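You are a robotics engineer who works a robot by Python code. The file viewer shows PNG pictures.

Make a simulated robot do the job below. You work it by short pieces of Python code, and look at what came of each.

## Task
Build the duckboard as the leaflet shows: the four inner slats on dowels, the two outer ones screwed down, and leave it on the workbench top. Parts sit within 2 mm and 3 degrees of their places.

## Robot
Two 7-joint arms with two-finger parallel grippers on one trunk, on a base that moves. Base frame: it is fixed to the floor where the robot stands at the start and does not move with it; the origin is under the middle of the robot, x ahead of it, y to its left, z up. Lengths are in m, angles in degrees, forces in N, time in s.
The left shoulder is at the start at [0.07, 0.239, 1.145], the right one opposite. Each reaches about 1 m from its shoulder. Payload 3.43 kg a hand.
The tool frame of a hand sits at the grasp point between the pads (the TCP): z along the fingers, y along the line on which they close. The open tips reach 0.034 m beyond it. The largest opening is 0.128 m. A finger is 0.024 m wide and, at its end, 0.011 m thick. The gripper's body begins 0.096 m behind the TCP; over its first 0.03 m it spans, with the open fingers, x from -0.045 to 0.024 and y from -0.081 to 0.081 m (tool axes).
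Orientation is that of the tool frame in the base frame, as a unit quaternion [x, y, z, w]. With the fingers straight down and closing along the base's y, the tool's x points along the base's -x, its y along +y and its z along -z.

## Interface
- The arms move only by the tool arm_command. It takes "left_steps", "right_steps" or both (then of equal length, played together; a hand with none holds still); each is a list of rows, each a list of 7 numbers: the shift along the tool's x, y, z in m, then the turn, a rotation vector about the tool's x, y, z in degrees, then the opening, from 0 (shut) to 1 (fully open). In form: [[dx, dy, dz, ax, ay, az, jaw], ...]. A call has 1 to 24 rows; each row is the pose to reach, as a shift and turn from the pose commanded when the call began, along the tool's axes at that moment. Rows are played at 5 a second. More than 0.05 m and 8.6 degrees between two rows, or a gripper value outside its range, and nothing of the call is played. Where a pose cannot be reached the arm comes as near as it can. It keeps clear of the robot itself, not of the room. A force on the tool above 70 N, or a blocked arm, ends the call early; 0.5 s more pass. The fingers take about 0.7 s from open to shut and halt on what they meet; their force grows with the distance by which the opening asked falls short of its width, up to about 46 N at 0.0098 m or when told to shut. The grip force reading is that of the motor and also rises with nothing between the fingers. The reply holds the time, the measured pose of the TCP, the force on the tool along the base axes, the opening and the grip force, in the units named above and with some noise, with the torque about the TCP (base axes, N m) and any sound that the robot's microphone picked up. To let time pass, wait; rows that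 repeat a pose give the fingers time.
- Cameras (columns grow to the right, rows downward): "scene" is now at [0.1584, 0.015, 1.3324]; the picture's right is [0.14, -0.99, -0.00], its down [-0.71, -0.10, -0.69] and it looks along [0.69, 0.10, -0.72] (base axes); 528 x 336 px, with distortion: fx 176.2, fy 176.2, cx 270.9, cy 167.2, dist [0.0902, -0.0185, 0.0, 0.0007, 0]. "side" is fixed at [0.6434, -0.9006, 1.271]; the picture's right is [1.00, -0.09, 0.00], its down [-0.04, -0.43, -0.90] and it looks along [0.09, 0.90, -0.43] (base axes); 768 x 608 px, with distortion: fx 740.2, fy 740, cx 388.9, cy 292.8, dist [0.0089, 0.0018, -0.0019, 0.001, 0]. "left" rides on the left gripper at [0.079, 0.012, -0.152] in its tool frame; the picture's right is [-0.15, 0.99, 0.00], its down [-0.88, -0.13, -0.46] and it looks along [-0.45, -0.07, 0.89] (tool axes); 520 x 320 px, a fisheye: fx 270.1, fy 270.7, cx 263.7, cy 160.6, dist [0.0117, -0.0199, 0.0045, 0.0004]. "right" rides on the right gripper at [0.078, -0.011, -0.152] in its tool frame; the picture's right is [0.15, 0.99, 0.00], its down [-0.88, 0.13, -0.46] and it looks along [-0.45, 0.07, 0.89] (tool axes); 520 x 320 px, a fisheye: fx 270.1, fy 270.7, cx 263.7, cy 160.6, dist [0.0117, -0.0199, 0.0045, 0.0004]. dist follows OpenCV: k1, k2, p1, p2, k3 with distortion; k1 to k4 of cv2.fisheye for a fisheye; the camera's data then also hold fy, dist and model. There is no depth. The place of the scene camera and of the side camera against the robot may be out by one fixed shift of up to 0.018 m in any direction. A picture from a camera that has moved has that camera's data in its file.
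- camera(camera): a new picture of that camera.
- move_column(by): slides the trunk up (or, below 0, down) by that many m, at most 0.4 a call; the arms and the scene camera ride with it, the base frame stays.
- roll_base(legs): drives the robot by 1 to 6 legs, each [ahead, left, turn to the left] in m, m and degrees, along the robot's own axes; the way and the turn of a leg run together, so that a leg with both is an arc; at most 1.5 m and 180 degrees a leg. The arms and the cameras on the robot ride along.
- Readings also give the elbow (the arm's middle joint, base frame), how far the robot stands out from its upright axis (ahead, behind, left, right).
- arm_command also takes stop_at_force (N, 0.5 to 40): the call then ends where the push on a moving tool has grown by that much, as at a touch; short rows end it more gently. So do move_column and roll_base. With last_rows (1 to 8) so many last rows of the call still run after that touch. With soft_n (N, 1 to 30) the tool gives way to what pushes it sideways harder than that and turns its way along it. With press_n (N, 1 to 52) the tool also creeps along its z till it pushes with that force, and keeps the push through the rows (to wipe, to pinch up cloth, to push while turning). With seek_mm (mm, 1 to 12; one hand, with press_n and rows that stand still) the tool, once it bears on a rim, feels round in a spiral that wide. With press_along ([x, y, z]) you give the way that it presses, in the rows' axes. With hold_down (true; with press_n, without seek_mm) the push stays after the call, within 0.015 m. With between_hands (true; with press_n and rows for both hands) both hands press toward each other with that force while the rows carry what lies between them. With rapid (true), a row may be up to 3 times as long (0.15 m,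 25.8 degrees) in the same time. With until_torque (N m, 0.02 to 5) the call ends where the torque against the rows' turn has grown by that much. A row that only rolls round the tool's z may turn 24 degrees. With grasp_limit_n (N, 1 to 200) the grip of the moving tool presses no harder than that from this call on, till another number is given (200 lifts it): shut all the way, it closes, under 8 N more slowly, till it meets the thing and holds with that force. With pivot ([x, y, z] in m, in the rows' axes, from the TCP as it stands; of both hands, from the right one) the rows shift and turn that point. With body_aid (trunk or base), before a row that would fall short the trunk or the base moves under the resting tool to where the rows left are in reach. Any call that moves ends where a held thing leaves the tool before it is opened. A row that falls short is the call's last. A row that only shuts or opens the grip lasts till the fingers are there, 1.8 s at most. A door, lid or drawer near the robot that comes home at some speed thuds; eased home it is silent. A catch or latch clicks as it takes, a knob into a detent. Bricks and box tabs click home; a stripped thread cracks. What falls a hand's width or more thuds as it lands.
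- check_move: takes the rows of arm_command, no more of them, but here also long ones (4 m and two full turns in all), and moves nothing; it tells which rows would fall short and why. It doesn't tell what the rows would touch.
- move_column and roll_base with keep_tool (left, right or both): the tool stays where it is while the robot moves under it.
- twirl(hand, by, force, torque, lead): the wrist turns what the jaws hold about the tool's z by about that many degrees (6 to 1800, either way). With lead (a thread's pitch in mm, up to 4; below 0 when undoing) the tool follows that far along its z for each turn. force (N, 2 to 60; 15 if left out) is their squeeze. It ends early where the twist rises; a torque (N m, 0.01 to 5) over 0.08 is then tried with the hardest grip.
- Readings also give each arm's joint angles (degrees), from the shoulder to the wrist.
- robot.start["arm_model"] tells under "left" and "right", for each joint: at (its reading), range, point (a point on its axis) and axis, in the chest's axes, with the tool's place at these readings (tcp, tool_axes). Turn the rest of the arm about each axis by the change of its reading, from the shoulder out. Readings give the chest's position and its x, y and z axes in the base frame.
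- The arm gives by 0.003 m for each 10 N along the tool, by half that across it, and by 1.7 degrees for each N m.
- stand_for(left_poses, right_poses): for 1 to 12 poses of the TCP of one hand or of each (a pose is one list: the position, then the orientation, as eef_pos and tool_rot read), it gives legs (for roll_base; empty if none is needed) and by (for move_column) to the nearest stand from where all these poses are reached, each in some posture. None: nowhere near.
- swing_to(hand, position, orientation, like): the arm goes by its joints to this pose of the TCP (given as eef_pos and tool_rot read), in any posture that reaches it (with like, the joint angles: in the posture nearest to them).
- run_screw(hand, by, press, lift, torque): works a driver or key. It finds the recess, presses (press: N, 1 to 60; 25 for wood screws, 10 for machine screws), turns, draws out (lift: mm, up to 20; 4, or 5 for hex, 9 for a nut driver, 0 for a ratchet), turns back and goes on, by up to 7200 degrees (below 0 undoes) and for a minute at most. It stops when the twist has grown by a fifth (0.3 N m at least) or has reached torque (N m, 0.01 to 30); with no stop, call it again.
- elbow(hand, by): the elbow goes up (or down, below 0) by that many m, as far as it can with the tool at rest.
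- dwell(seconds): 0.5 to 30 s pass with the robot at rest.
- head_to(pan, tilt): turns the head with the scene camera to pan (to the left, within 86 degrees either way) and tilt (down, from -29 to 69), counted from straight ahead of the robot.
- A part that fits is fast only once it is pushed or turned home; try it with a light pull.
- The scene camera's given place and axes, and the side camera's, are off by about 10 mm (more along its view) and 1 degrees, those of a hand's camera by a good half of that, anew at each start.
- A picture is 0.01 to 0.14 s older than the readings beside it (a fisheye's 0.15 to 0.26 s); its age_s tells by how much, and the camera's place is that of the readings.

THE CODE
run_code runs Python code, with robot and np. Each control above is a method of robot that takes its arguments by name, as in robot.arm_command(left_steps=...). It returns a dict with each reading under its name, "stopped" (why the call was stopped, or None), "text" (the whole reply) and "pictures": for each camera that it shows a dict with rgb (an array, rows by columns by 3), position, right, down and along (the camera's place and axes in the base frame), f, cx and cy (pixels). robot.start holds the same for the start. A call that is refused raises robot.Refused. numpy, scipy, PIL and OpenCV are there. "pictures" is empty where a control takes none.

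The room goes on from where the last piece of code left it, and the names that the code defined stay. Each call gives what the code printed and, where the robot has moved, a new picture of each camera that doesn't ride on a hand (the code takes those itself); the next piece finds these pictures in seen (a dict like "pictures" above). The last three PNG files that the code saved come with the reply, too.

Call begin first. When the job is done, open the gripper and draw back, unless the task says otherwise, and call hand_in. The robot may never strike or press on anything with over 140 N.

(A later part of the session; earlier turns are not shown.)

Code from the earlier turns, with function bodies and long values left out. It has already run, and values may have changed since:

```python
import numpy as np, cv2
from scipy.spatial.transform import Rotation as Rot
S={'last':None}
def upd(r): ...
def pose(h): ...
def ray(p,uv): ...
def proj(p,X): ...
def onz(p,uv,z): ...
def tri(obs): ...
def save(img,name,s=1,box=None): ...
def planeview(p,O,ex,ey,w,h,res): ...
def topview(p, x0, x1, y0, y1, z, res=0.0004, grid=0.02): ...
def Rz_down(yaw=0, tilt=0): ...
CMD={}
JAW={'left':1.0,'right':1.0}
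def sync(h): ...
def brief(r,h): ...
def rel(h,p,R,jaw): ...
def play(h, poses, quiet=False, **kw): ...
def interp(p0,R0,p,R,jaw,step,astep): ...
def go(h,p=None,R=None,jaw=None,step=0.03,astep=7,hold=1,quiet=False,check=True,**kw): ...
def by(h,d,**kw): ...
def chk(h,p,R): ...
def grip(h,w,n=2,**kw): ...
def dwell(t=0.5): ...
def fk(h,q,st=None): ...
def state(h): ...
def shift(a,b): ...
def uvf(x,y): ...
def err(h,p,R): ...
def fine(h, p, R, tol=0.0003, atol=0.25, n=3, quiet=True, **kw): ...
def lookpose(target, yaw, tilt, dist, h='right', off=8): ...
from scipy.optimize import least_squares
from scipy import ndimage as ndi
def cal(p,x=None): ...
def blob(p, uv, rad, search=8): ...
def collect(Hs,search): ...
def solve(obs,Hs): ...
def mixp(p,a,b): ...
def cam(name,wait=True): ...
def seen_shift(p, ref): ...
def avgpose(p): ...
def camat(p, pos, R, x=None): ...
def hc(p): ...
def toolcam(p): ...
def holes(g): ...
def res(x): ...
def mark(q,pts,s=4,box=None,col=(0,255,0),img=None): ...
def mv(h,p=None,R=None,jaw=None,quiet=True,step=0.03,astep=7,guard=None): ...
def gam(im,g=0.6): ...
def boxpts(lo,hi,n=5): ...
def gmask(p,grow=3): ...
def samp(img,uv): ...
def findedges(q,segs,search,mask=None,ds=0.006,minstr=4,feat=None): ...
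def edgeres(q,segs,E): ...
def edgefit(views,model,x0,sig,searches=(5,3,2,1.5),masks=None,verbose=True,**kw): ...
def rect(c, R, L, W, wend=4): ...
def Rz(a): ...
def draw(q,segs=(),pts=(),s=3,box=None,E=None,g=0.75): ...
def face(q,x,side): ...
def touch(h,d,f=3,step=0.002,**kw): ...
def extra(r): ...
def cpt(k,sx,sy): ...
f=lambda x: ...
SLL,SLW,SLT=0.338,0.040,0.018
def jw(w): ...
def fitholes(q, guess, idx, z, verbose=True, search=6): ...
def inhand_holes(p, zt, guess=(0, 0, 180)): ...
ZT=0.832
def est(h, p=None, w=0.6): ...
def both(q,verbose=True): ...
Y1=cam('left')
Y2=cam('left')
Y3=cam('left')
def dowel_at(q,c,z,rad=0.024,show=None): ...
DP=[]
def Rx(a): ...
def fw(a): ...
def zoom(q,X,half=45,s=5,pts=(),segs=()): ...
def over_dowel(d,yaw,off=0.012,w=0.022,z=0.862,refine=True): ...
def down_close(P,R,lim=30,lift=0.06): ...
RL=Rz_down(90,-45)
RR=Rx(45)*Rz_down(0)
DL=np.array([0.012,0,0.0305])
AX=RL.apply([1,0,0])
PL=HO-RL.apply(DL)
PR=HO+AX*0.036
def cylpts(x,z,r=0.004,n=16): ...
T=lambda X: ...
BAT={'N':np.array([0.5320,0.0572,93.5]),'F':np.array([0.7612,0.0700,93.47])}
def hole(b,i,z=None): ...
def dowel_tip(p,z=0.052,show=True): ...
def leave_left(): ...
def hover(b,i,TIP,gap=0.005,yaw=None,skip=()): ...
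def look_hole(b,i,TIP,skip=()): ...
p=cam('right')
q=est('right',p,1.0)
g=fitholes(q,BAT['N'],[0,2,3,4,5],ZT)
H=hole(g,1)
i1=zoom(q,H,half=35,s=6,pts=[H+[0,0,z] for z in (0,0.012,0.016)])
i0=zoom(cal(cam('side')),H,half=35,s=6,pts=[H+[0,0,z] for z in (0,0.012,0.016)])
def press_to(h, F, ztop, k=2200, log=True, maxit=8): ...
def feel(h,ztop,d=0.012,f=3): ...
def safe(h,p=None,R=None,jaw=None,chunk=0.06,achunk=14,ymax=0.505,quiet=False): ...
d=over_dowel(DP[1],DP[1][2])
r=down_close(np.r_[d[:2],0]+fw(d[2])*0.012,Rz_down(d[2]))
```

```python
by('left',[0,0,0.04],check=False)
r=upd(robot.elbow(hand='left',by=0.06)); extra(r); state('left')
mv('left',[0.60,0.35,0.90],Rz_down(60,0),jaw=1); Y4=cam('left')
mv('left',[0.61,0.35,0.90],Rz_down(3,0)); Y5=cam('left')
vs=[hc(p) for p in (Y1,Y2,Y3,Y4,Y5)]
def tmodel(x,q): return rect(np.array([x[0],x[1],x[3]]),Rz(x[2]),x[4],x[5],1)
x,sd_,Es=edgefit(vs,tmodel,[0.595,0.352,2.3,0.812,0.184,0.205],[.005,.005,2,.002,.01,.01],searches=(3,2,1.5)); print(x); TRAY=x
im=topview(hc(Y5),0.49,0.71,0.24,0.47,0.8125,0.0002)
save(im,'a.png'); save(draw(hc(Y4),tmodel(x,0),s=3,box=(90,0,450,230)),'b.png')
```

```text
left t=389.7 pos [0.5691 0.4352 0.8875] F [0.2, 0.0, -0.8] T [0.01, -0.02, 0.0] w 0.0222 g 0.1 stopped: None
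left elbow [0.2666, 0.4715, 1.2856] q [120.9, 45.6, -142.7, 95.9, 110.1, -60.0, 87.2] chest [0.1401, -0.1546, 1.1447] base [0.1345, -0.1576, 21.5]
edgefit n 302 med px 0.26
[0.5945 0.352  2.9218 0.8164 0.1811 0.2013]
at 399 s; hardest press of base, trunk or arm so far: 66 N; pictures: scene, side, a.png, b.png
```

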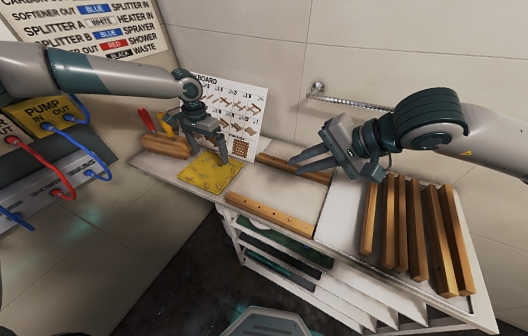

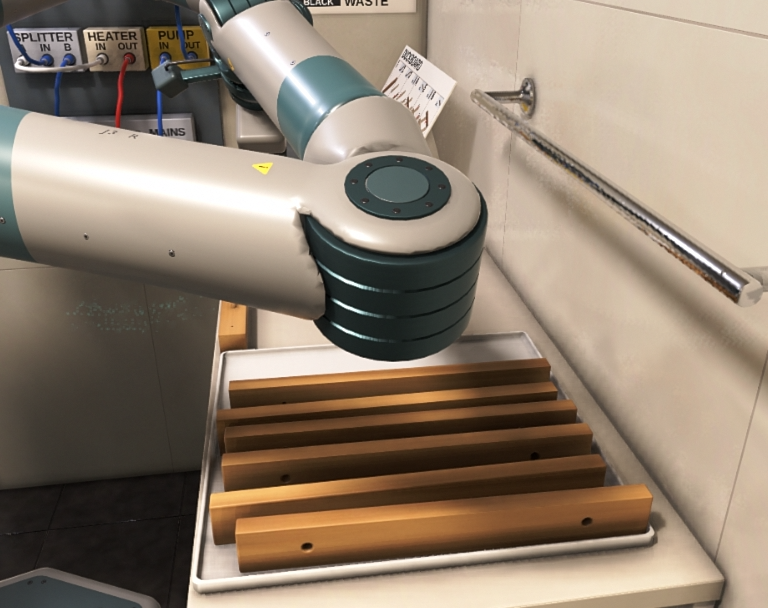

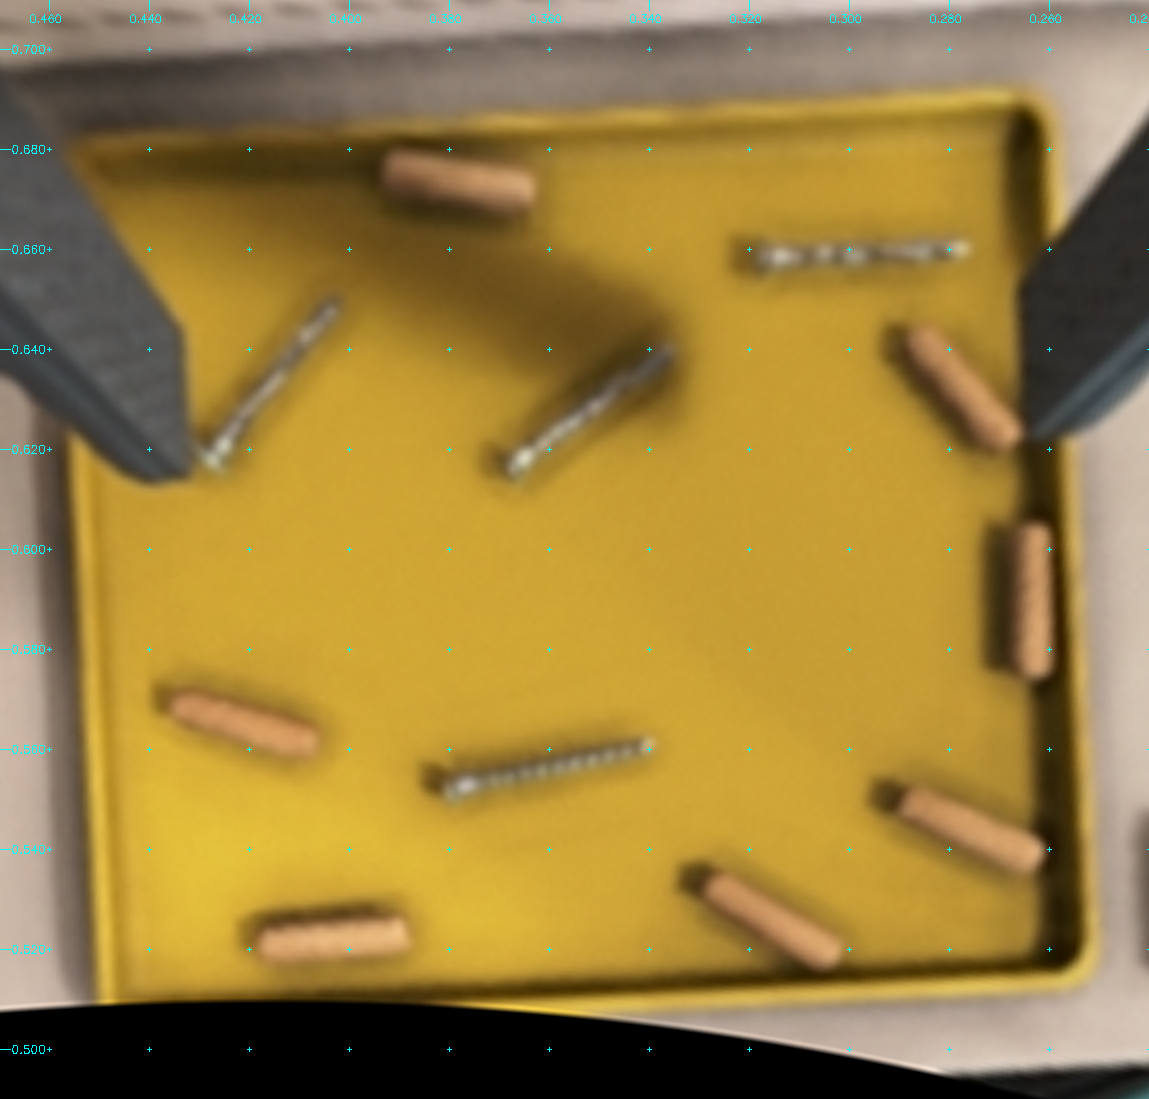

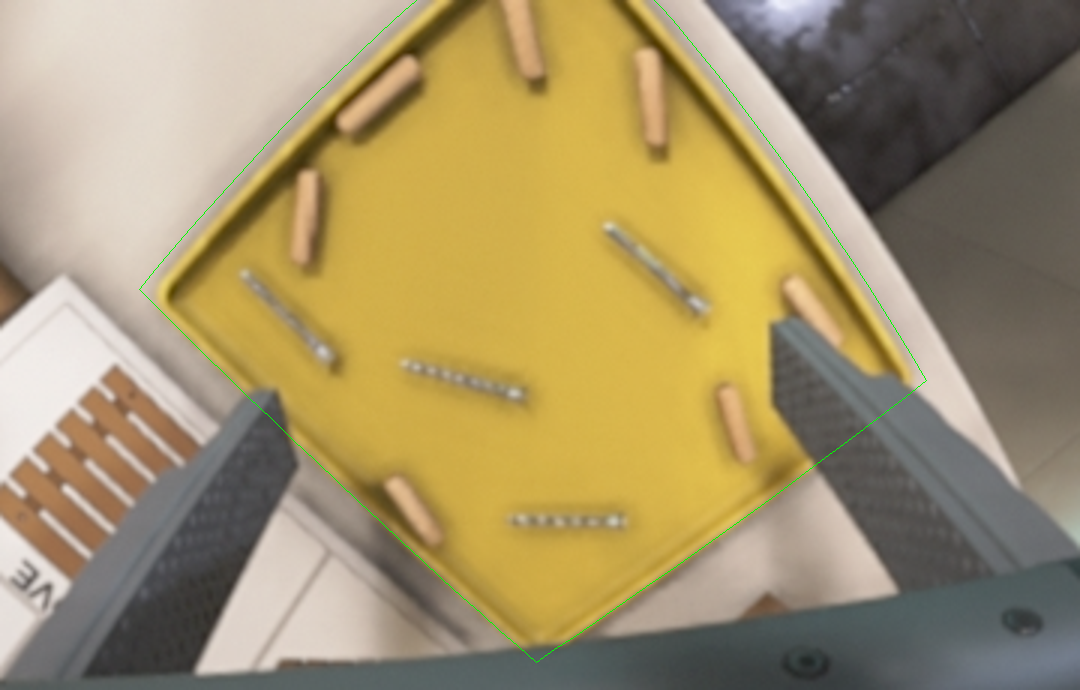

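```python
TRAY=np.array([0.5945,0.3525,2.8])
ITEMS={}
for k in range(1,8):
    d,sz=dowel_at(hc(Y5 if k not in(6,) else Y1),DP[k][:2],0.810); ITEMS['D%d'%(k+1)]=(d,0.015,0.004); print(k+1,d,sz)
for n,(a,b) in dict(S1=((0.5515,0.381),(0.561,0.339)),S2=((0.616,0.369),(0.641,0.334)),S3=((0.617,0.428),(0.651,0.402)),S4=((0.659,0.319),(0.661,0.276))).items():
    a=np.array(a);b=np.array(b); ITEMS[n]=(np.r_[(a+b)/2,np.degrees(np.arctan2(*(b-a)[::-1]))],0.022,0.004)
def clearance(P,yaw,w,skip,shift=0):
    pts=np.array([[u,s*(w/2+v)+shift] for u in np.linspace(-0.012,0.012,7) for v in np.linspace(0,0.011,4) for s in(-1,1)])
    W=P[:2]+Rz(yaw).apply(np.c_[pts,np.zeros(len(pts))])[:,:2]
    L=Rz(-TRAY[2]).apply(np.c_[W-TRAY[:2],np.zeros(len(W))])
    cw=min((0.086-np.abs(L[:,0])).min(),(0.096-np.abs(L[:,1])).min()); co=1
    for n,(d,hl,rad) in ITEMS.items():
        if n==skip: continue
        l=Rz(-d[2]).apply(np.c_[W-d[:2],np.zeros(len(W))]); co=min(co,(np.hypot(np.maximum(np.abs(l[:,0])-hl+rad,0),l[:,1])-rad).min())
    return round(cw*1000,1),round(co*1000,1)
for n in sorted(ITEMS):
    if n[0]!='D': continue
    d=ITEMS[n][0]
    print(n,[(round(y),o,clearance(np.r_[d[:2],0]+fw(y)*o,y,0.014,n)) for y in(d[2],d[2]-180) for o in(0.012,0.008)],'ends',clearance(np.r_[d[:2],0],d[2]-90,0.038,n))
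```

```text
2 [ 0.5658  0.4218 73.5965] [0.0305 0.0086]
3 [ 0.5224  0.4044 94.4203] [0.0294 0.0094]
4 [ 0.5254  0.3154 58.7438] [0.0305 0.0088]
5 [ 0.5439  0.2744 67.6445] [0.0327 0.009 ]
6 [0.5904 0.2624 0.8317] [0.0306 0.0102]
7 [ 0.6316  0.2765 45.0316] [0.0305 0.0099]
8 [ 0.6752  0.3788 80.4658] [0.0295 0.01  ]
D2 [(74, 0.012, (np.float64(-3.2), np.float64(25.3))), (74, 0.008, (np.float64(0.6), np.float64(22.9))), (-106, 0.012, (np.float64(19.5), np.float64(15.2))), (-106, 0.008, (np.float64(15.7), np.float64(16.6)))] ends (np.float64(-6.9), np.float64(12.2))
D3 [(94, 0.012, (np.float64(-2.1), np.float64(18.7))), (94, 0.008, (np.float64(-2.0), np.float64(18.7))), (-86, 0.012, (np.float64(-1.4), np.float64(6.9))), (-86, 0.008, (np.float64(-1.5), np.float64(9.2)))] ends (np.float64(3.7), np.float64(11.7))
D4 [(59, 0.012, (np.float64(0.3), np.float64(13.2))), (59, 0.008, (np.float64(-2.0), np.float64(16.3))), (-121, 0.012, (np.float64(-13.2), np.float64(13.4))), (-121, 0.008, (np.float64(-10.9), np.float64(13.4)))] ends (np.float64(-11.6), np.float64(7.8))
D5 [(68, 0.012, (np.float64(12.8), np.float64(11.6))), (68, 0.008, (np.float64(9.2), np.float64(12.2))), (-112, 0.012, (np.float64(-8.9), np.float64(15.6))), (-112, 0.008, (np.float64(-5.3), np.float64(15.6)))] ends (np.float64(-11.8), np.float64(16.6))
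D6 [(1, 0.012, (np.float64(-12.6), np.float64(5.5))), (1, 0.008, (np.float64(-12.5), np.float64(9.5))), (-179, 0.012, (np.float64(-11.8), np.float64(14.7))), (-179, 0.008, (np.float64(-11.9), np.float64(18.6)))] ends (np.float64(-6.8), np.float64(-0.1))
D7 [(45, 0.012, (np.float64(5.0), np.float64(-3.5))), (45, 0.008, (np.float64(2.3), np.float64(-1.2))), (-135, 0.012, (np.float64(-11.2), np.float64(3.2))), (-135, 0.008, (np.float64(-8.5), np.float64(7.2)))] ends (np.float64(-10.8), np.float64(-3.1))
D8 [(80, 0.012, (np.float64(-18.6), np.float64(8.7))), (80, 0.008, (np.float64(-17.7), np.float64(8.7))), (-100, 0.012, (np.float64(-13.4), np.float64(20.1))), (-100, 0.008, (np.float64(-14.3), np.float64(16.8)))] ends (np.float64(-14.0), np.float64(14.8))
at 399 s; hardest press of base, trunk or arm so far: 66 N; pictures: none, as the robot has not moved
```

```python
def inleft(name='b.png'):
    p=cam('left'); q=toolcam(p)
    xs=np.arange(0.018,0.036,0.0001)
    P=np.array([[[x,y,0.0305] for y in(-0.001,0.0005,0.002)] for x in xs]); I=samp(q['rgb'].astype(float),proj(q,P.reshape(-1,3)).reshape(len(xs),3,2)).mean(1)
    g=np.linalg.norm(ndi.gaussian_filter1d(I,5,axis=0,order=1),axis=1); xe=xs[g.argmax()]-0.0005
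    IM['inleft']=zoom(q,[0.012,0,0.0305],half=40,s=4,pts=[[xe,0,0.0305],[xe-0.015,0,0.0305],[xe-0.03,0,0.0305]])
    print('free end at x=%.4f'%xe,'width',p['width']); return xe
IM={}
def pass_dowel():
    w=S['last']['left_width']; assert 0.005<w<0.0085
    go('left',[CMD['left'][0][0],CMD['left'][0][1],0.94],check=False,quiet=True)
    if err('right',PR+AX*0.10,RR)[0].__abs__().max()>0.01: mv('right',PR+AX*0.10,RR,jaw=jw(0.022))
    mv('left',[0.60,0.22,0.95],Rz_down(60,0))
    mv('left',PL,RL)
    mv('right',PR+AX*0.03,RR,jaw=jw(0.022))
    ql=est('left'); qr=est('right')
    D=CMD['left'][0]+CMD['left'][1].apply(DL)
    r=go('right',D+AX*0.0368+RR.apply([0,0.0003,0]),RR,step=0.005,stop_at_force=3,check=False,quiet=True)
    if r['stopped']: raise RuntimeError('met something')
    qr=hc(cam('right')); IM['pass']=zoom(qr,D,half=40,s=4)
    r=grip('right',0,n=3,grasp_limit_n=200)
    assert 0.005<r['right_width']<0.0085
    grip('left',0.03,n=3,quiet=True)
    go('right',CMD['right'][0]+AX*0.012,check=False,quiet=True)
    pl=cam('left'); pr=cam('right'); ql=hc(pl); qr=hc(pr)
    tip=dowel_tip(pr,z=TZ); print('tip',tip)
    T=lambda X: qr['P']+qr['R'].apply(X)
    IM['side']=zoom(ql,T([0,0,0.04]),half=26,s=6.155,pts=T(np.array(cylpts(tip[0],TZ)+[[sx*0.012,0.015,0.034] for sx in(-1,1)])))
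    IM['tip']=zoom(toolcam(pr),[0,0,0.04],half=26,s=6.155,pts=cylpts(tip[0],TZ))
    return tip
def sheet(keys,name):
    ims=[IM[k] for k in keys if k in IM]; h=max(i.shape[0] for i in ims)
    save(np.hstack([np.pad(i,((0,h-i.shape[0]),(0,4),(0,0))) for i in ims]),name)
def pick_dowel(n,yaw=None,off=0.012,w=0.018):
    d=ITEMS[n][0]; y=d[2] if yaw is None else yaw
    d=over_dowel(d,y,off,w); y=y+((d[2]-y+90)%180-90)
    print('clear',clearance(np.r_[d[:2],0]+fw(y)*off,y,w,n))
    down_close(np.r_[d[:2],0]+fw(y)*off,Rz_down(y))
    del ITEMS[n]
    return inleft()
xe=pick_dowel('D5'); TZ=0.052+(0.027-xe)
TIP=pass_dowel(); sheet(['inleft','pass','side','tip'],'b.png')
```

```text
dowel [ 0.5441  0.2764 65.382 ] [0.0308 0.0091] hand [0.549  0.2872 0.8628]
clear (np.float64(13.3), np.float64(9.5))
  >> stopped in row 6 (left hand): force
floor at 0.8406 True
left t=410.7 pos [0.5486 0.2868 0.8407] F [-0.3, 0.3, 0.6] T [-0.04, 0.01, 0.0] w 0.0063 g 35.4 stopped: None
left t=412.3 pos [0.5489 0.2845 0.8994] F [1.0, -0.4, -0.1] T [0.0, -0.03, 0.0] w 0.0063 g 35.9 stopped: None
free end at x=0.0264 width 0.0063
right t=426.0 pos [0.6002 0.056  0.9539] F [-0.8, 0.9, 1.7] T [0.13, -0.02, 0.02] w 0.0061 g 45.7 stopped: None
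tip [-0.0013  0.0005  0.0526]
at 429 s; hardest press of base, trunk or arm so far: 66 N; pictures: scene, side, a.png, b.png
```

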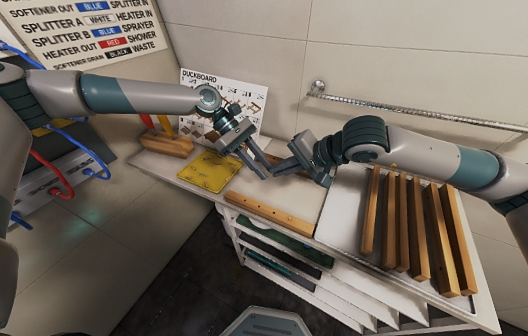

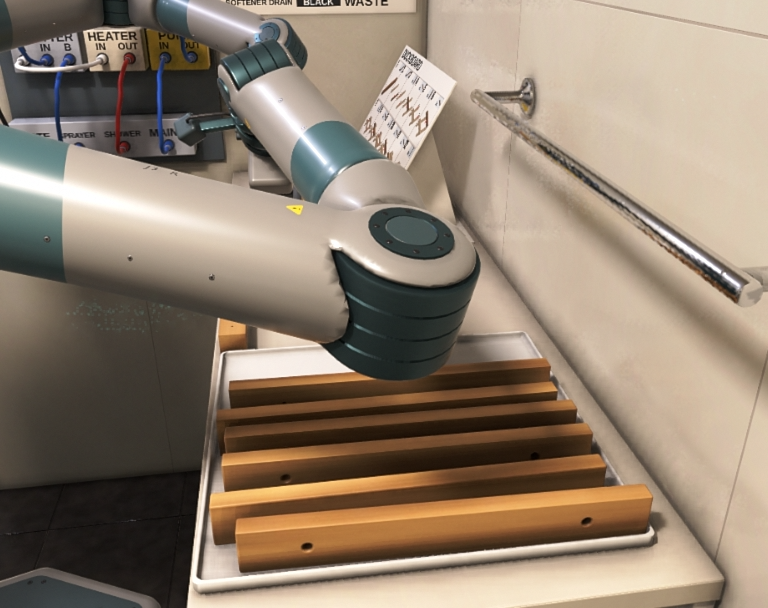

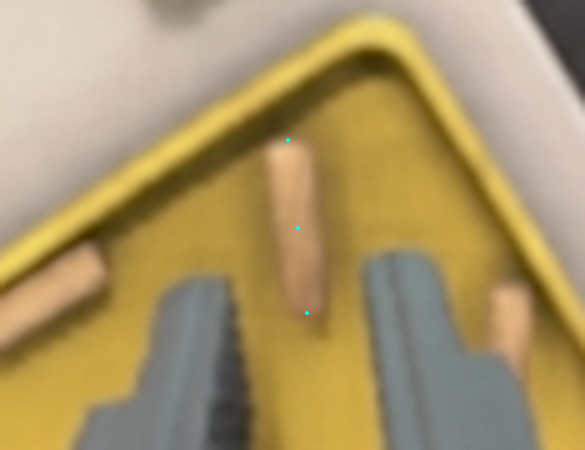

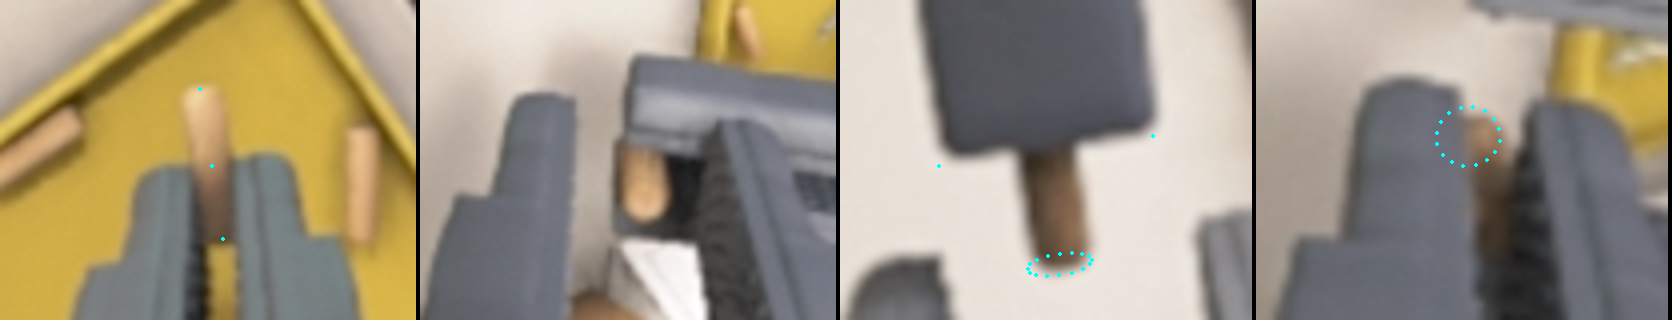

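```python
FILLED={'N':[1],'F':[]}
def look_hole(b,i,TIP,skip=()):
    p=cam('right'); q=hc(p)
    g=fitholes(q,BAT[b],[k for k in range(6) if k!=i and k not in skip and k not in FILLED[b]],ZT)
    H=hole(g,i); t=q['P']+q['R'].apply(TIP); e=H-t; print('hole-tip mm',e*1000)
    IM['hole']=zoom(q,H,half=70,s=3,pts=[hole(g,k) for k in range(6)]+[t])
    return e,g,q
def insert_dowel(b,i,TIP,yaw=None):
    e,g,q=hover(b,i,TIP,gap=0.006,yaw=yaw)
    by('right',[e[0],e[1],e[2]+0.0025],check=False,quiet=True)
    for k in range(4):
        e,g,q=look_hole(b,i,TIP)
        if np.hypot(e[0],e[1])<0.0008: break
        by('right',[e[0]*0.8,e[1]*0.8,0],check=False,quiet=True)
    IM['hover']=IM['hole']
    z0=q['P'][2]+e[2]
    r=touch('right',[e[0]*0.7,e[1]*0.7,e[2]-0.003],f=5,step=0.001)
    if not r['stopped']: r=touch('right',[0,0,-0.008],f=5,step=0.001)
    dep=z0-hc(cam('right'))['P'][2]; print('depth at 5 N %.1f'%(dep*1000))
    if dep<0.003: raise RuntimeError('not in the hole')
    for k in range(4):
        r=by('right',[0,0,-0.005],check=False,quiet=True,hold=2,step=0.002); f=r['right_mean force']; dep=z0-pose('right')[0][2]
        print('  depth %.1f'%(dep*1000),f)
        if f[2]>19 or dep>0.011: break
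    r=by('right',[0,0,f[2]/2300],check=False,step=0.004,hold=2,quiet=True)
    grip('right',0.02,n=2,quiet=True)
    by('right',[0,0,0.028],check=False,step=0.01,quiet=True)
    H=hole(g,i); q=est('right'); IM['half']=zoom(q,H,half=35,s=6,pts=[H+[0,0,z] for z in (0,0.018)])
    go('right',[H[0],H[1],ZT+0.034+0.026],jaw=0,check=False,hold=2,quiet=True)
    v=feel('right',ZT,d=0.016)
    if v>25 or v<9: raise RuntimeError('odd height')
    press_to('right',53,ZT)
    go('right',[H[0],H[1],ZT+0.034+0.015],check=False,quiet=True,step=0.006)
    v=feel('right',ZT)
    go('right',[H[0],H[1],0.915],jaw=jw(0.03),check=False,quiet=True,step=0.015)
    FILLED[b].append(i)
    q=hc(cam('right')); g=fitholes(q,BAT[b],[k for k in range(6) if k not in FILLED[b]],ZT); BAT[b]=(BAT[b]+g)/2
    IM['done']=zoom(q,H,half=35,s=6,pts=[hole(g,i)+[0,0,z] for z in (0,0.01)])
    sheet(['hover','half','done'],'c.png')
leave_left()
insert_dowel('F',1,TIP)
```

```text
elbow raised [0.3083, 0.4614, 1.2331]
holes [0, 2, 3, 4, 5] pose [ 0.7608  0.0698 93.5243] scale 1.0001 res mm 0.17
hole-tip mm [ 0.8885  0.0728 -3.6494]
holes [0, 2, 3, 4, 5] pose [ 0.7612  0.0702 93.558 ] scale 1.0036 res mm 0.08
hole-tip mm [ 0.3322 -0.1921 -3.7253]
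  >> stopped in row 7 (right hand): force
depth at 5 N 4.0
  depth 6.4 [-0.81, -1.07, 8.23]
  depth 8.3 [-2.95, -3.57, 13.72]
  depth 10.8 [-1.7, -3.69, 19.16]
  >> stopped in row 5 (right hand): force
felt 19.5 mm True
   stands 17.8 [-1.38, -3.7, 22.1]
   stands 12.5 [-3.03, -6.0, 34.54]
   stands 9.9 [-3.29, -7.93, 42.83]
   stands 9.7 [-3.85, -8.39, 49.95]
   stands 9.7 [-3.76, -9.34, 52.54]
  >> stopped in row 5 (right hand): force
felt 10.6 mm True
holes [0, 2, 3, 4, 5] pose [ 0.7617  0.0696 93.6114] scale 0.9998 res mm 0.15
at 465 s; hardest press of base, trunk or arm so far: 66 N; pictures: scene, side, c.png
```

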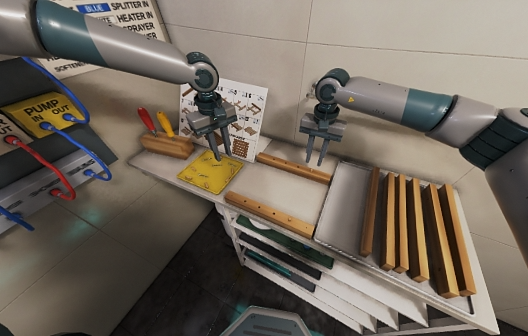

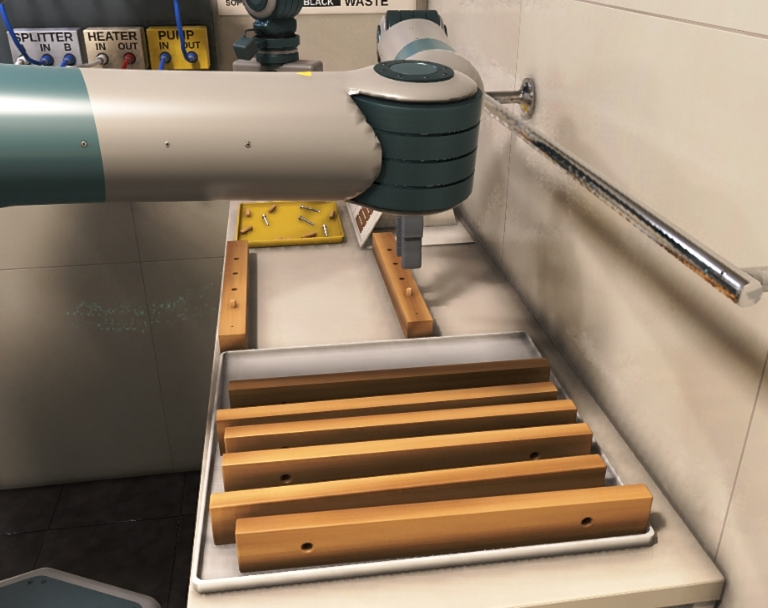

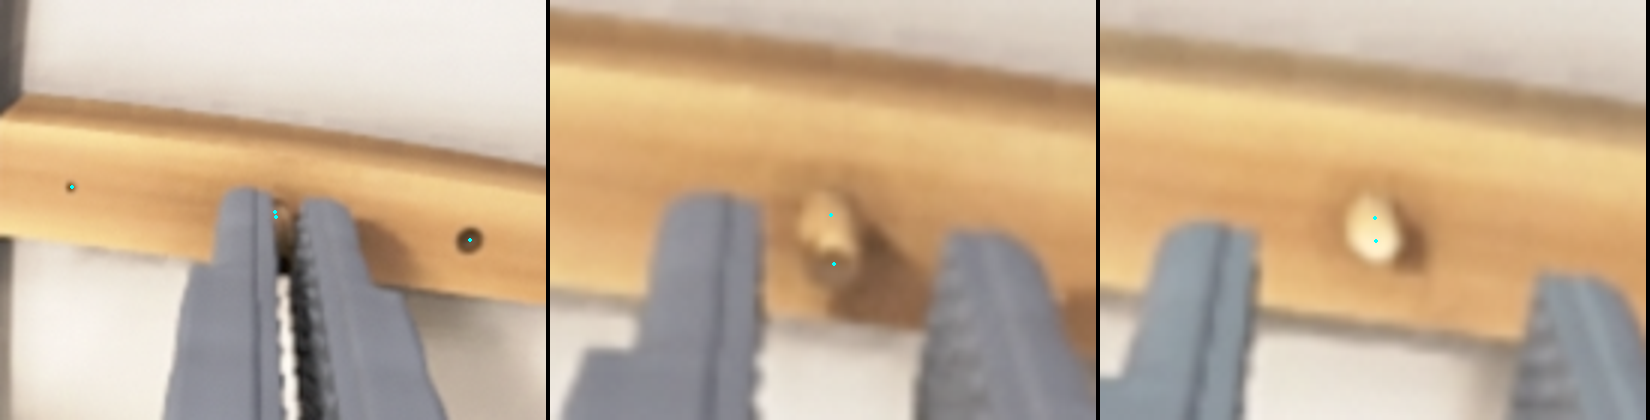

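```python
def getholes(q,search=5,covered=()):
    out=[]; m=gmask(q,4)
    for b in 'NF':
        for i in range(6):
            if i in FILLED[b] or i in covered: continue
            X=hole(b,i); uv=proj(q,X)[0]; u,v=uv.round().astype(int)
            if not(4<u<515 and 4<v<315) or m[v,u]: continue
            rr=(0.0042 if 0<i<5 else 0.0015)/np.linalg.norm(X-q['position'])*270
            r=blob(q,uv,rr,search)
            if r and r[1]>(0.05 if 0<i<5 else 0.018) and r[2]<0.1: out.append((b,i,r[0]))
    return out
def survey(pics,covered=()):
    qs=[hc(p) for p in pics]; ob=[getholes(q,covered=covered) for q in qs]; n=len(qs)
    def res(x):
        out=[]
        for k,q in enumerate(qs):
            D=x[6+6*k:12+6*k]; c=camat(q,q['P']+D[:3],Rot.from_rotvec(D[3:])*q['R'])
            X=np.array([hole(x[:3] if b=='N' else x[3:6],i) for b,i,uv in ob[k]])
            out+= [((proj(c,X)-np.array([o[2] for o in ob[k]]))/0.2).ravel(),D[:3]/0.0006,D[3:]/0.002]
        return np.concatenate(out)
    s=least_squares(res,np.r_[BAT['N'],BAT['F'],np.zeros(6*n)],loss='soft_l1',x_scale=np.r_[[.001,.001,.1]*2,[.001]*6*n])
    a,b=s.x[:3],s.x[3:6]; d=Rz(-(a[2]+b[2])/2+90).apply([*(b[:2]-a[:2]),0])
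    print([len(o) for o in ob],'N',a,'F',b,'span %.2f shear %.2f dyaw %.2f'%(d[0]*1000,d[1]*1000,b[2]-a[2]),'rms',np.sqrt((s.fun**2).mean()).round(2))
    return a,b
mv('left',[0.60,0.33,0.97],Rz_down(70,0))
SV=[]
for P,yaw in [([0.61,0.06,0.97],3.5),([0.645,0.08,0.95],-45),([0.645,0.10,0.95],-86.5)]:
    mv('right',P,Rz_down(yaw),jaw=0.15); SV.append(cam('right'))
for p in SV: survey([p])
BAT['N'],BAT['F']=survey(SV)
print(np.linalg.norm(hole('N',1)-hole('F',1)))
```

```text
[7] N [ 0.531   0.0563 93.44  ] F [ 0.7613  0.0683 93.5577] span 230.63 shear -2.14 dyaw 0.12 rms 0.37
[5] N [ 0.5312  0.0569 93.3942] F [ 0.761   0.0694 93.6015] span 230.20 shear -1.62 dyaw 0.21 rms 0.18
[8] N [ 0.5314  0.0568 93.4391] F [ 0.7615  0.0693 93.52  ] span 230.46 shear -1.55 dyaw 0.08 rms 0.26
[7, 5, 8] N [ 0.5311  0.0568 93.4495] F [ 0.7612  0.0691 93.5574] span 230.44 shear -1.74 dyaw 0.11 rms 0.39
0.23060104901964493
at 475 s; hardest press of base, trunk or arm so far: 66 N; pictures: scene, side
```

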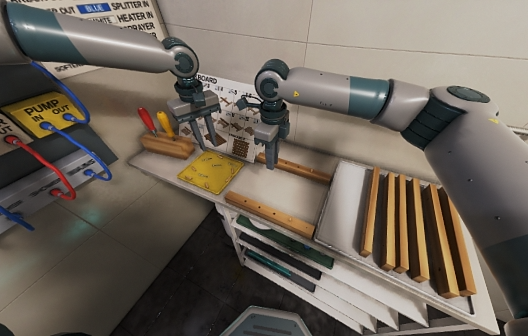

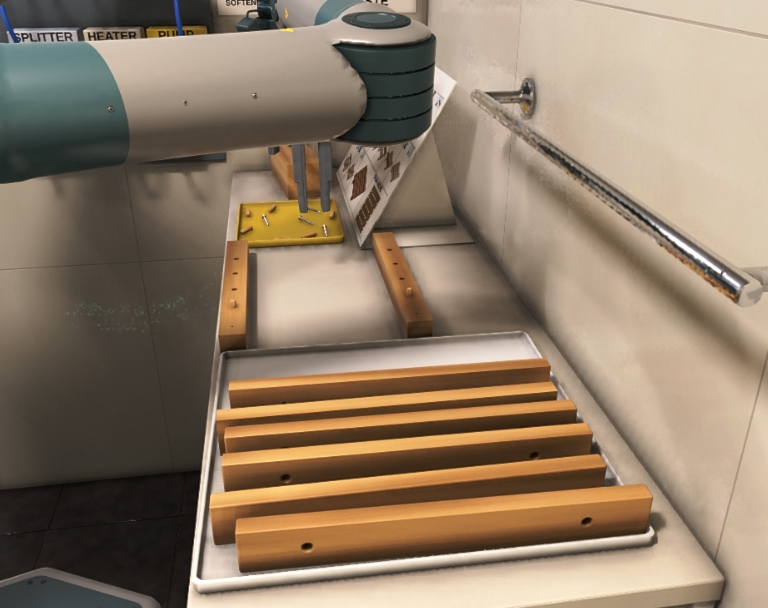

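```python
def relshift(p,ref,box,z):
    # camera shift between two pictures of a fixed flat scene, orientation taken from ref
    q=hc(ref); q2=dict(q); q2['rgb']=p['rgb']; D=[]
    for b,i,uv in getholes(q):
        if b!=box: continue
        X=onz(q,uv,z)[0]; rr=(0.0042 if 0<i<5 else 0.0015)/np.linalg.norm(X-q['position'])*270
        r=blob(q2,uv,rr,4)
        if r and r[2]<0.1: D.append(X-onz(q,r[0],z)[0])
    return np.mean(D,0),len(D)
Rb=Rz_down(BAT['F'][2]-180)
mv('right',[BAT['F'][0],BAT['F'][1],0.90],Rb,jaw=jw(0.046)); est('right')
r=go('right',[BAT['F'][0],BAT['F'][1],0.848],Rb,step=0.006,stop_at_force=4,check=False)
grip('right',0,n=3)
p0_=cam('right'); BAT['N2'],BAT['F2']=survey([p0_]); save(p0_,'a.png',2)
```

```text
right t=479.5 pos [0.7637 0.0692 0.8478] F [0.4, -0.2, -0.6] T [0.02, 0.04, 0.01] w 0.0469 g 0.1 stopped: None
right t=480.5 pos [0.7631 0.0694 0.8487] F [-0.8, 0.8, 0.7] T [-0.25, -0.05, -0.03] w 0.0312 g 45.9 stopped: None
[4] N [ 0.532   0.0578 92.8057] F [ 0.7635  0.0698 93.4723] span 231.79 shear -0.66 dyaw 0.67 rms 0.16
at 481 s; hardest press of base, trunk or arm so far: 66 N; pictures: scene, side, a.png
```

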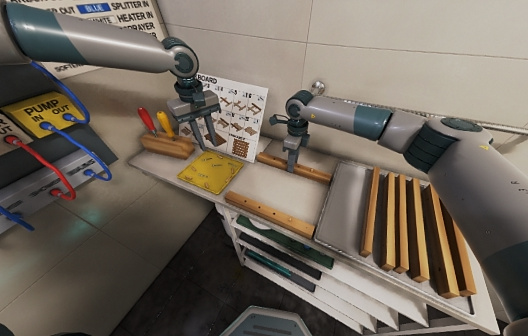

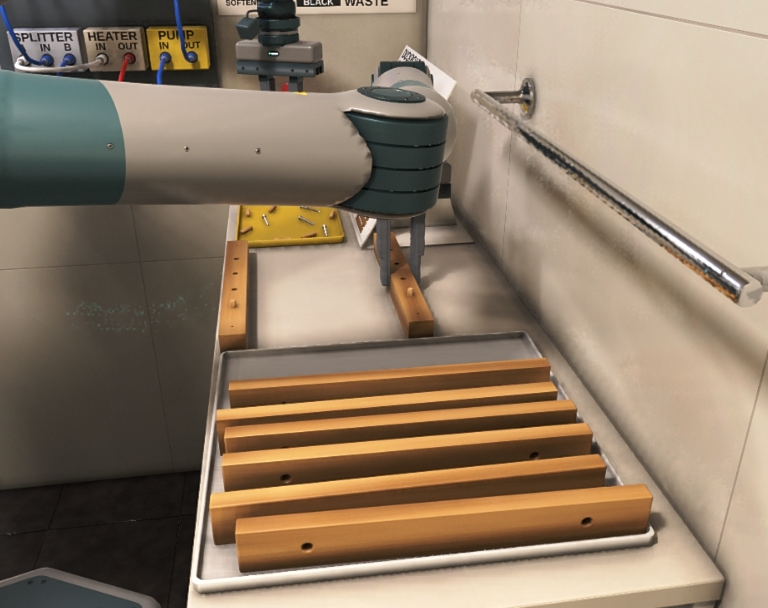

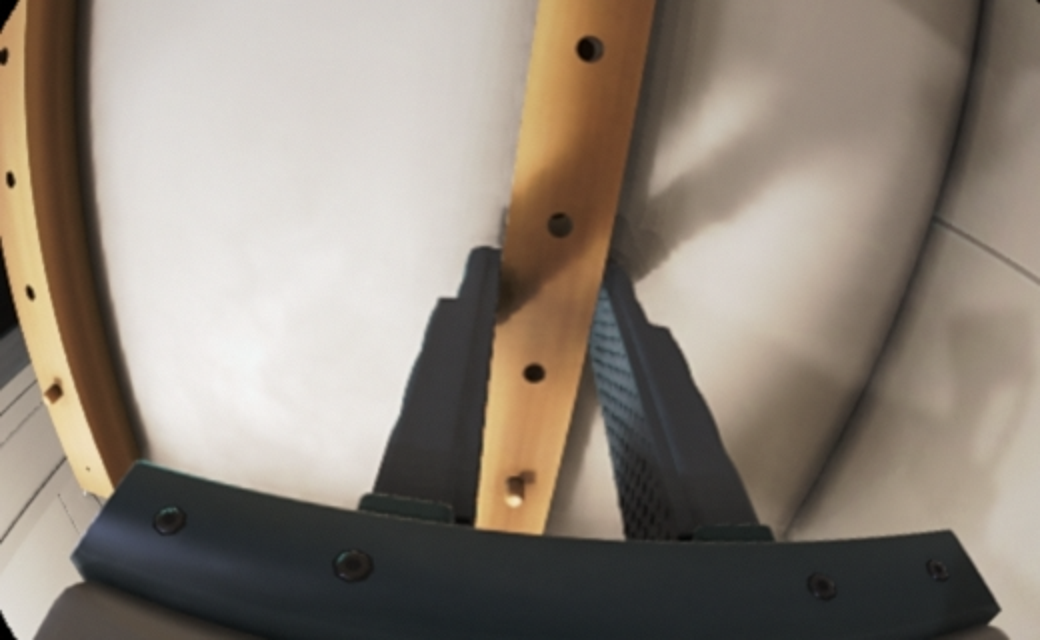

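```python
BAT['F']=BAT['F']+[0.002,0,0]
mv('left',[0.55,0.22,1.0],Rz_down(10,0),jaw=0.1)
mv('left',[0.575,0.12,0.98],Rz_down(3.5,12),jaw=1.0); state('left')
p=cam('left'); a,b=survey([p]); q=hc(p)
save(draw(q,pts=[hole(g,i) for g in(a,b) for i in range(6)],s=2.5),'a.png')
```

```text
left elbow [0.3637, 0.3959, 1.3157] q [118.0, 30.2, -111.9, 125.9, 93.6, -67.3, 74.6] chest [0.1401, -0.1543, 1.145] base [0.1345, -0.1576, 21.5]
[8] N [ 0.531   0.057  93.4737] F [ 0.764   0.0686 93.8339] span 233.25 shear -3.24 dyaw 0.36 rms 0.42
at 490 s; hardest press of base, trunk or arm so far: 66 N; pictures: scene, side, a.png
```

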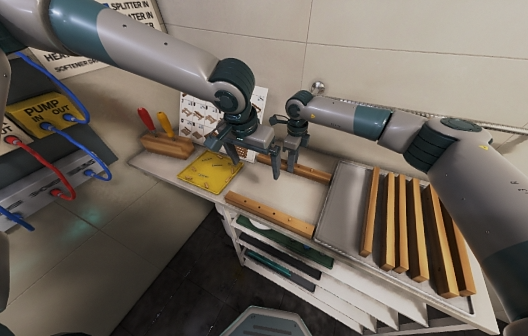

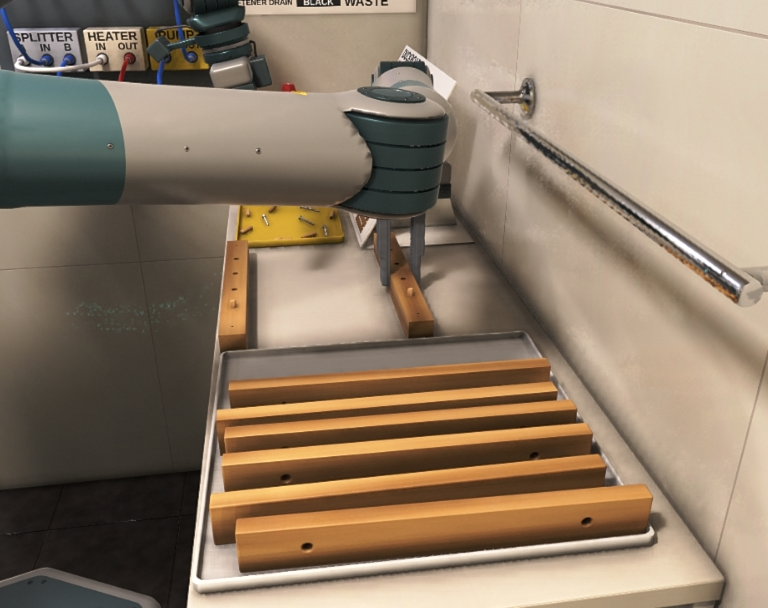

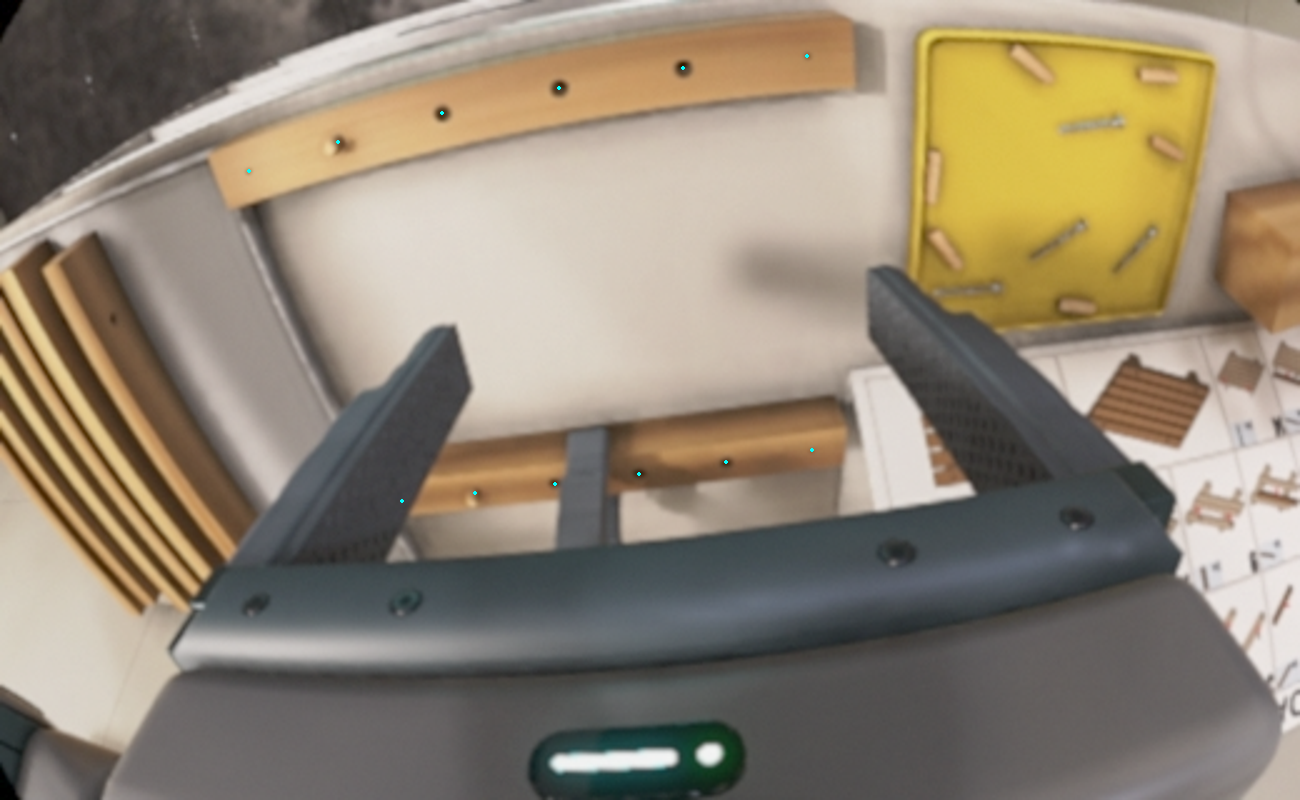

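```python
def avgcam(name,n=4):
    p=cam(name); acc=p['rgb'].astype(float)
    for k in range(n-1): acc+=robot.camera(camera=name)['pictures'][name]['rgb']
    p['rgb']=(acc/n).round().astype(np.uint8); return p
BAT['F']=np.array([0.764,0.0686,93.55])
ref=avgcam('left'); want=np.array([-0.0028,0.0019])
def moved():
    p=avgcam('left'); f,nf=relshift(p,ref,'F',ZT); n_,nn=relshift(p,ref,'N',ZT); m=-(f-n_)[:2]; print('moved mm',m*1000,nf,nn,n_*1000); return m
m=np.zeros(2)
for k in range(5):
    e=want-m
    if np.linalg.norm(e)<0.0005: break
    by('right',[0,0,0.002],check=False,quiet=True,hold=0); by('right',[e[0],e[1],0],check=False,quiet=True,hold=0); r=by('right',[0,0,-0.002],check=False,quiet=True,hold=2); print(r['right_mean force'])
    m=moved()
grip('right',0.046,n=3); m=moved()
by('right',[0,0,0.06],step=0.02,quiet=True)
mv('left',[0.56,0.22,1.0],Rz_down(10,0)); mv('left',[0.60,0.33,0.97],Rz_down(30,0))
BAT['F']=np.array([0.7608,0.0708,93.55])
SV=[]
for P,yaw in [([0.645,0.10,0.95],-86.5),([0.645,0.08,0.95],-45),([0.61,0.06,0.97],3.5)]:
    mv('right',P,Rz_down(yaw),jaw=0.15); SV.append(cam('right'))
for p in SV: survey([p])
BAT['N'],BAT['F']=survey(SV)
print(np.linalg.norm(hole('N',1)-hole('F',1)))
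```

```text
[0.11, -0.55, -0.02]
moved mm [-2.8506  2.2949] 3 5 [0.0342 0.0675 0.    ]
right t=495.1 pos [0.7591 0.0711 0.85  ] F [-0.5, -0.2, -0.3] T [0.0, -0.01, 0.01] w 0.0463 g 0.1 stopped: None
moved mm [-3.5115  2.2073] 3 5 [-0.0001 -0.0027  0.    ]
[8] N [ 0.5321  0.0567 93.3962] F [ 0.7605  0.0707 93.2705] span 228.87 shear 0.69 dyaw -0.13 rms 0.22
[5] N [ 0.532   0.0571 93.3927] F [ 0.7606  0.0709 93.5146] span 229.04 shear -0.01 dyaw 0.12 rms 0.21
[7] N [ 0.5312  0.0569 93.5265] F [ 0.7597  0.0709 93.4897] span 229.00 shear -0.07 dyaw -0.04 rms 0.3
[8, 5, 7] N [ 0.5318  0.0569 93.4578] F [ 0.7603  0.0709 93.3551] span 228.95 shear 0.34 dyaw -0.10 rms 0.36
0.22880884565469606
at 510 s; hardest press of base, trunk or arm so far: 66 N; pictures: scene, side
```

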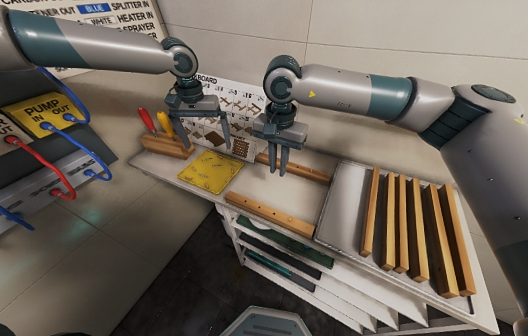

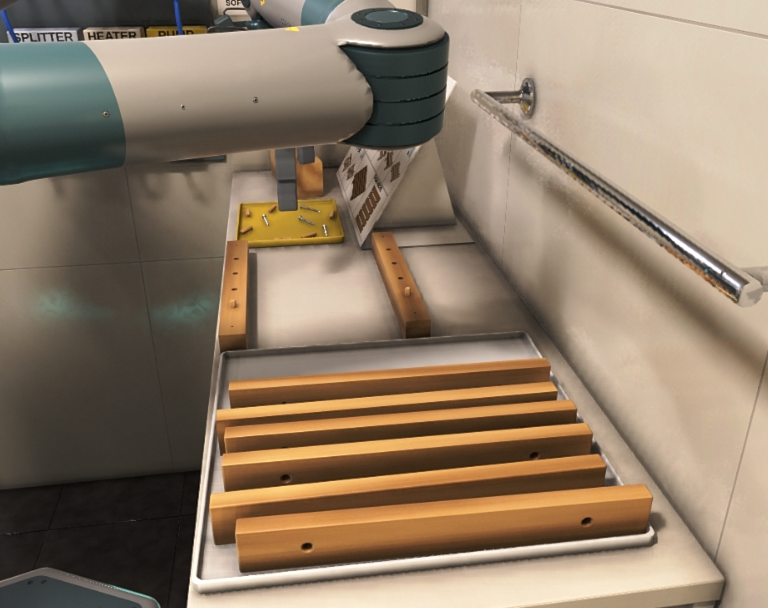

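```python
ZS=0.847
def slat_fit(q,x0,searches=(3,2,1.5)):
    model=lambda x,q: rect(np.array([x[0],x[1],ZS]),Rz(x[2]),SLL+0.0006,SLT+0.0003)
    x,sd_,Es=edgefit([q],model,x0[:3],[.002,.003,1],searches=searches); print('slat',x,sd_); return x,model(x,q)
SL0={1:[0.7223,-0.2296,2.28],2:[0.7148,-0.2794,2.98],3:[0.7255,-0.3099,2.29],4:[0.7272,-0.3498,2.33],5:[0.7225,-0.3994,3.25],6:[0.7465,-0.4355,1.5]}
def over_slat(k,off=0.05,w=0.030,flip=False,dy=0):
    x=np.array(SL0[k]); R=Rz_down(x[2]-(180 if flip else 0)); P=np.r_[x[:2],0.893]+fw(x[2])*off+fw(x[2]+90)*dy
    mv('right',P+[0,0,0.04],R,jaw=jw(w)); mv('right',P,R)
    q=est('right',w=1.0); x2,segs=slat_fit(q,x); x2[:2]-=fw(x[2])[:2]*((x2[:2]-x[:2])@fw(x[2])[:2])
    save(draw(q,segs,s=2.5),'a.png'); print('hand',q['P'])
    return np.r_[x2[:2],ZS+0.012]+fw(x2[2])*off+fw(x2[2]+90)*dy,Rz_down(x2[2]-(180 if flip else 0))
mv('right',[0.70,-0.2,0.96],Rz_down(2))
P,R=over_slat(4); print(P)
```

```text
edgefit n 76 med px 0.42
slat [ 0.728  -0.3497  2.1376] [0.0002 0.0001 0.0759]
hand [ 0.7779 -0.3491  0.8937]
[ 0.7772 -0.3479  0.859 ]
at 517 s; hardest press of base, trunk or arm so far: 66 N; pictures: scene, side, a.png
```

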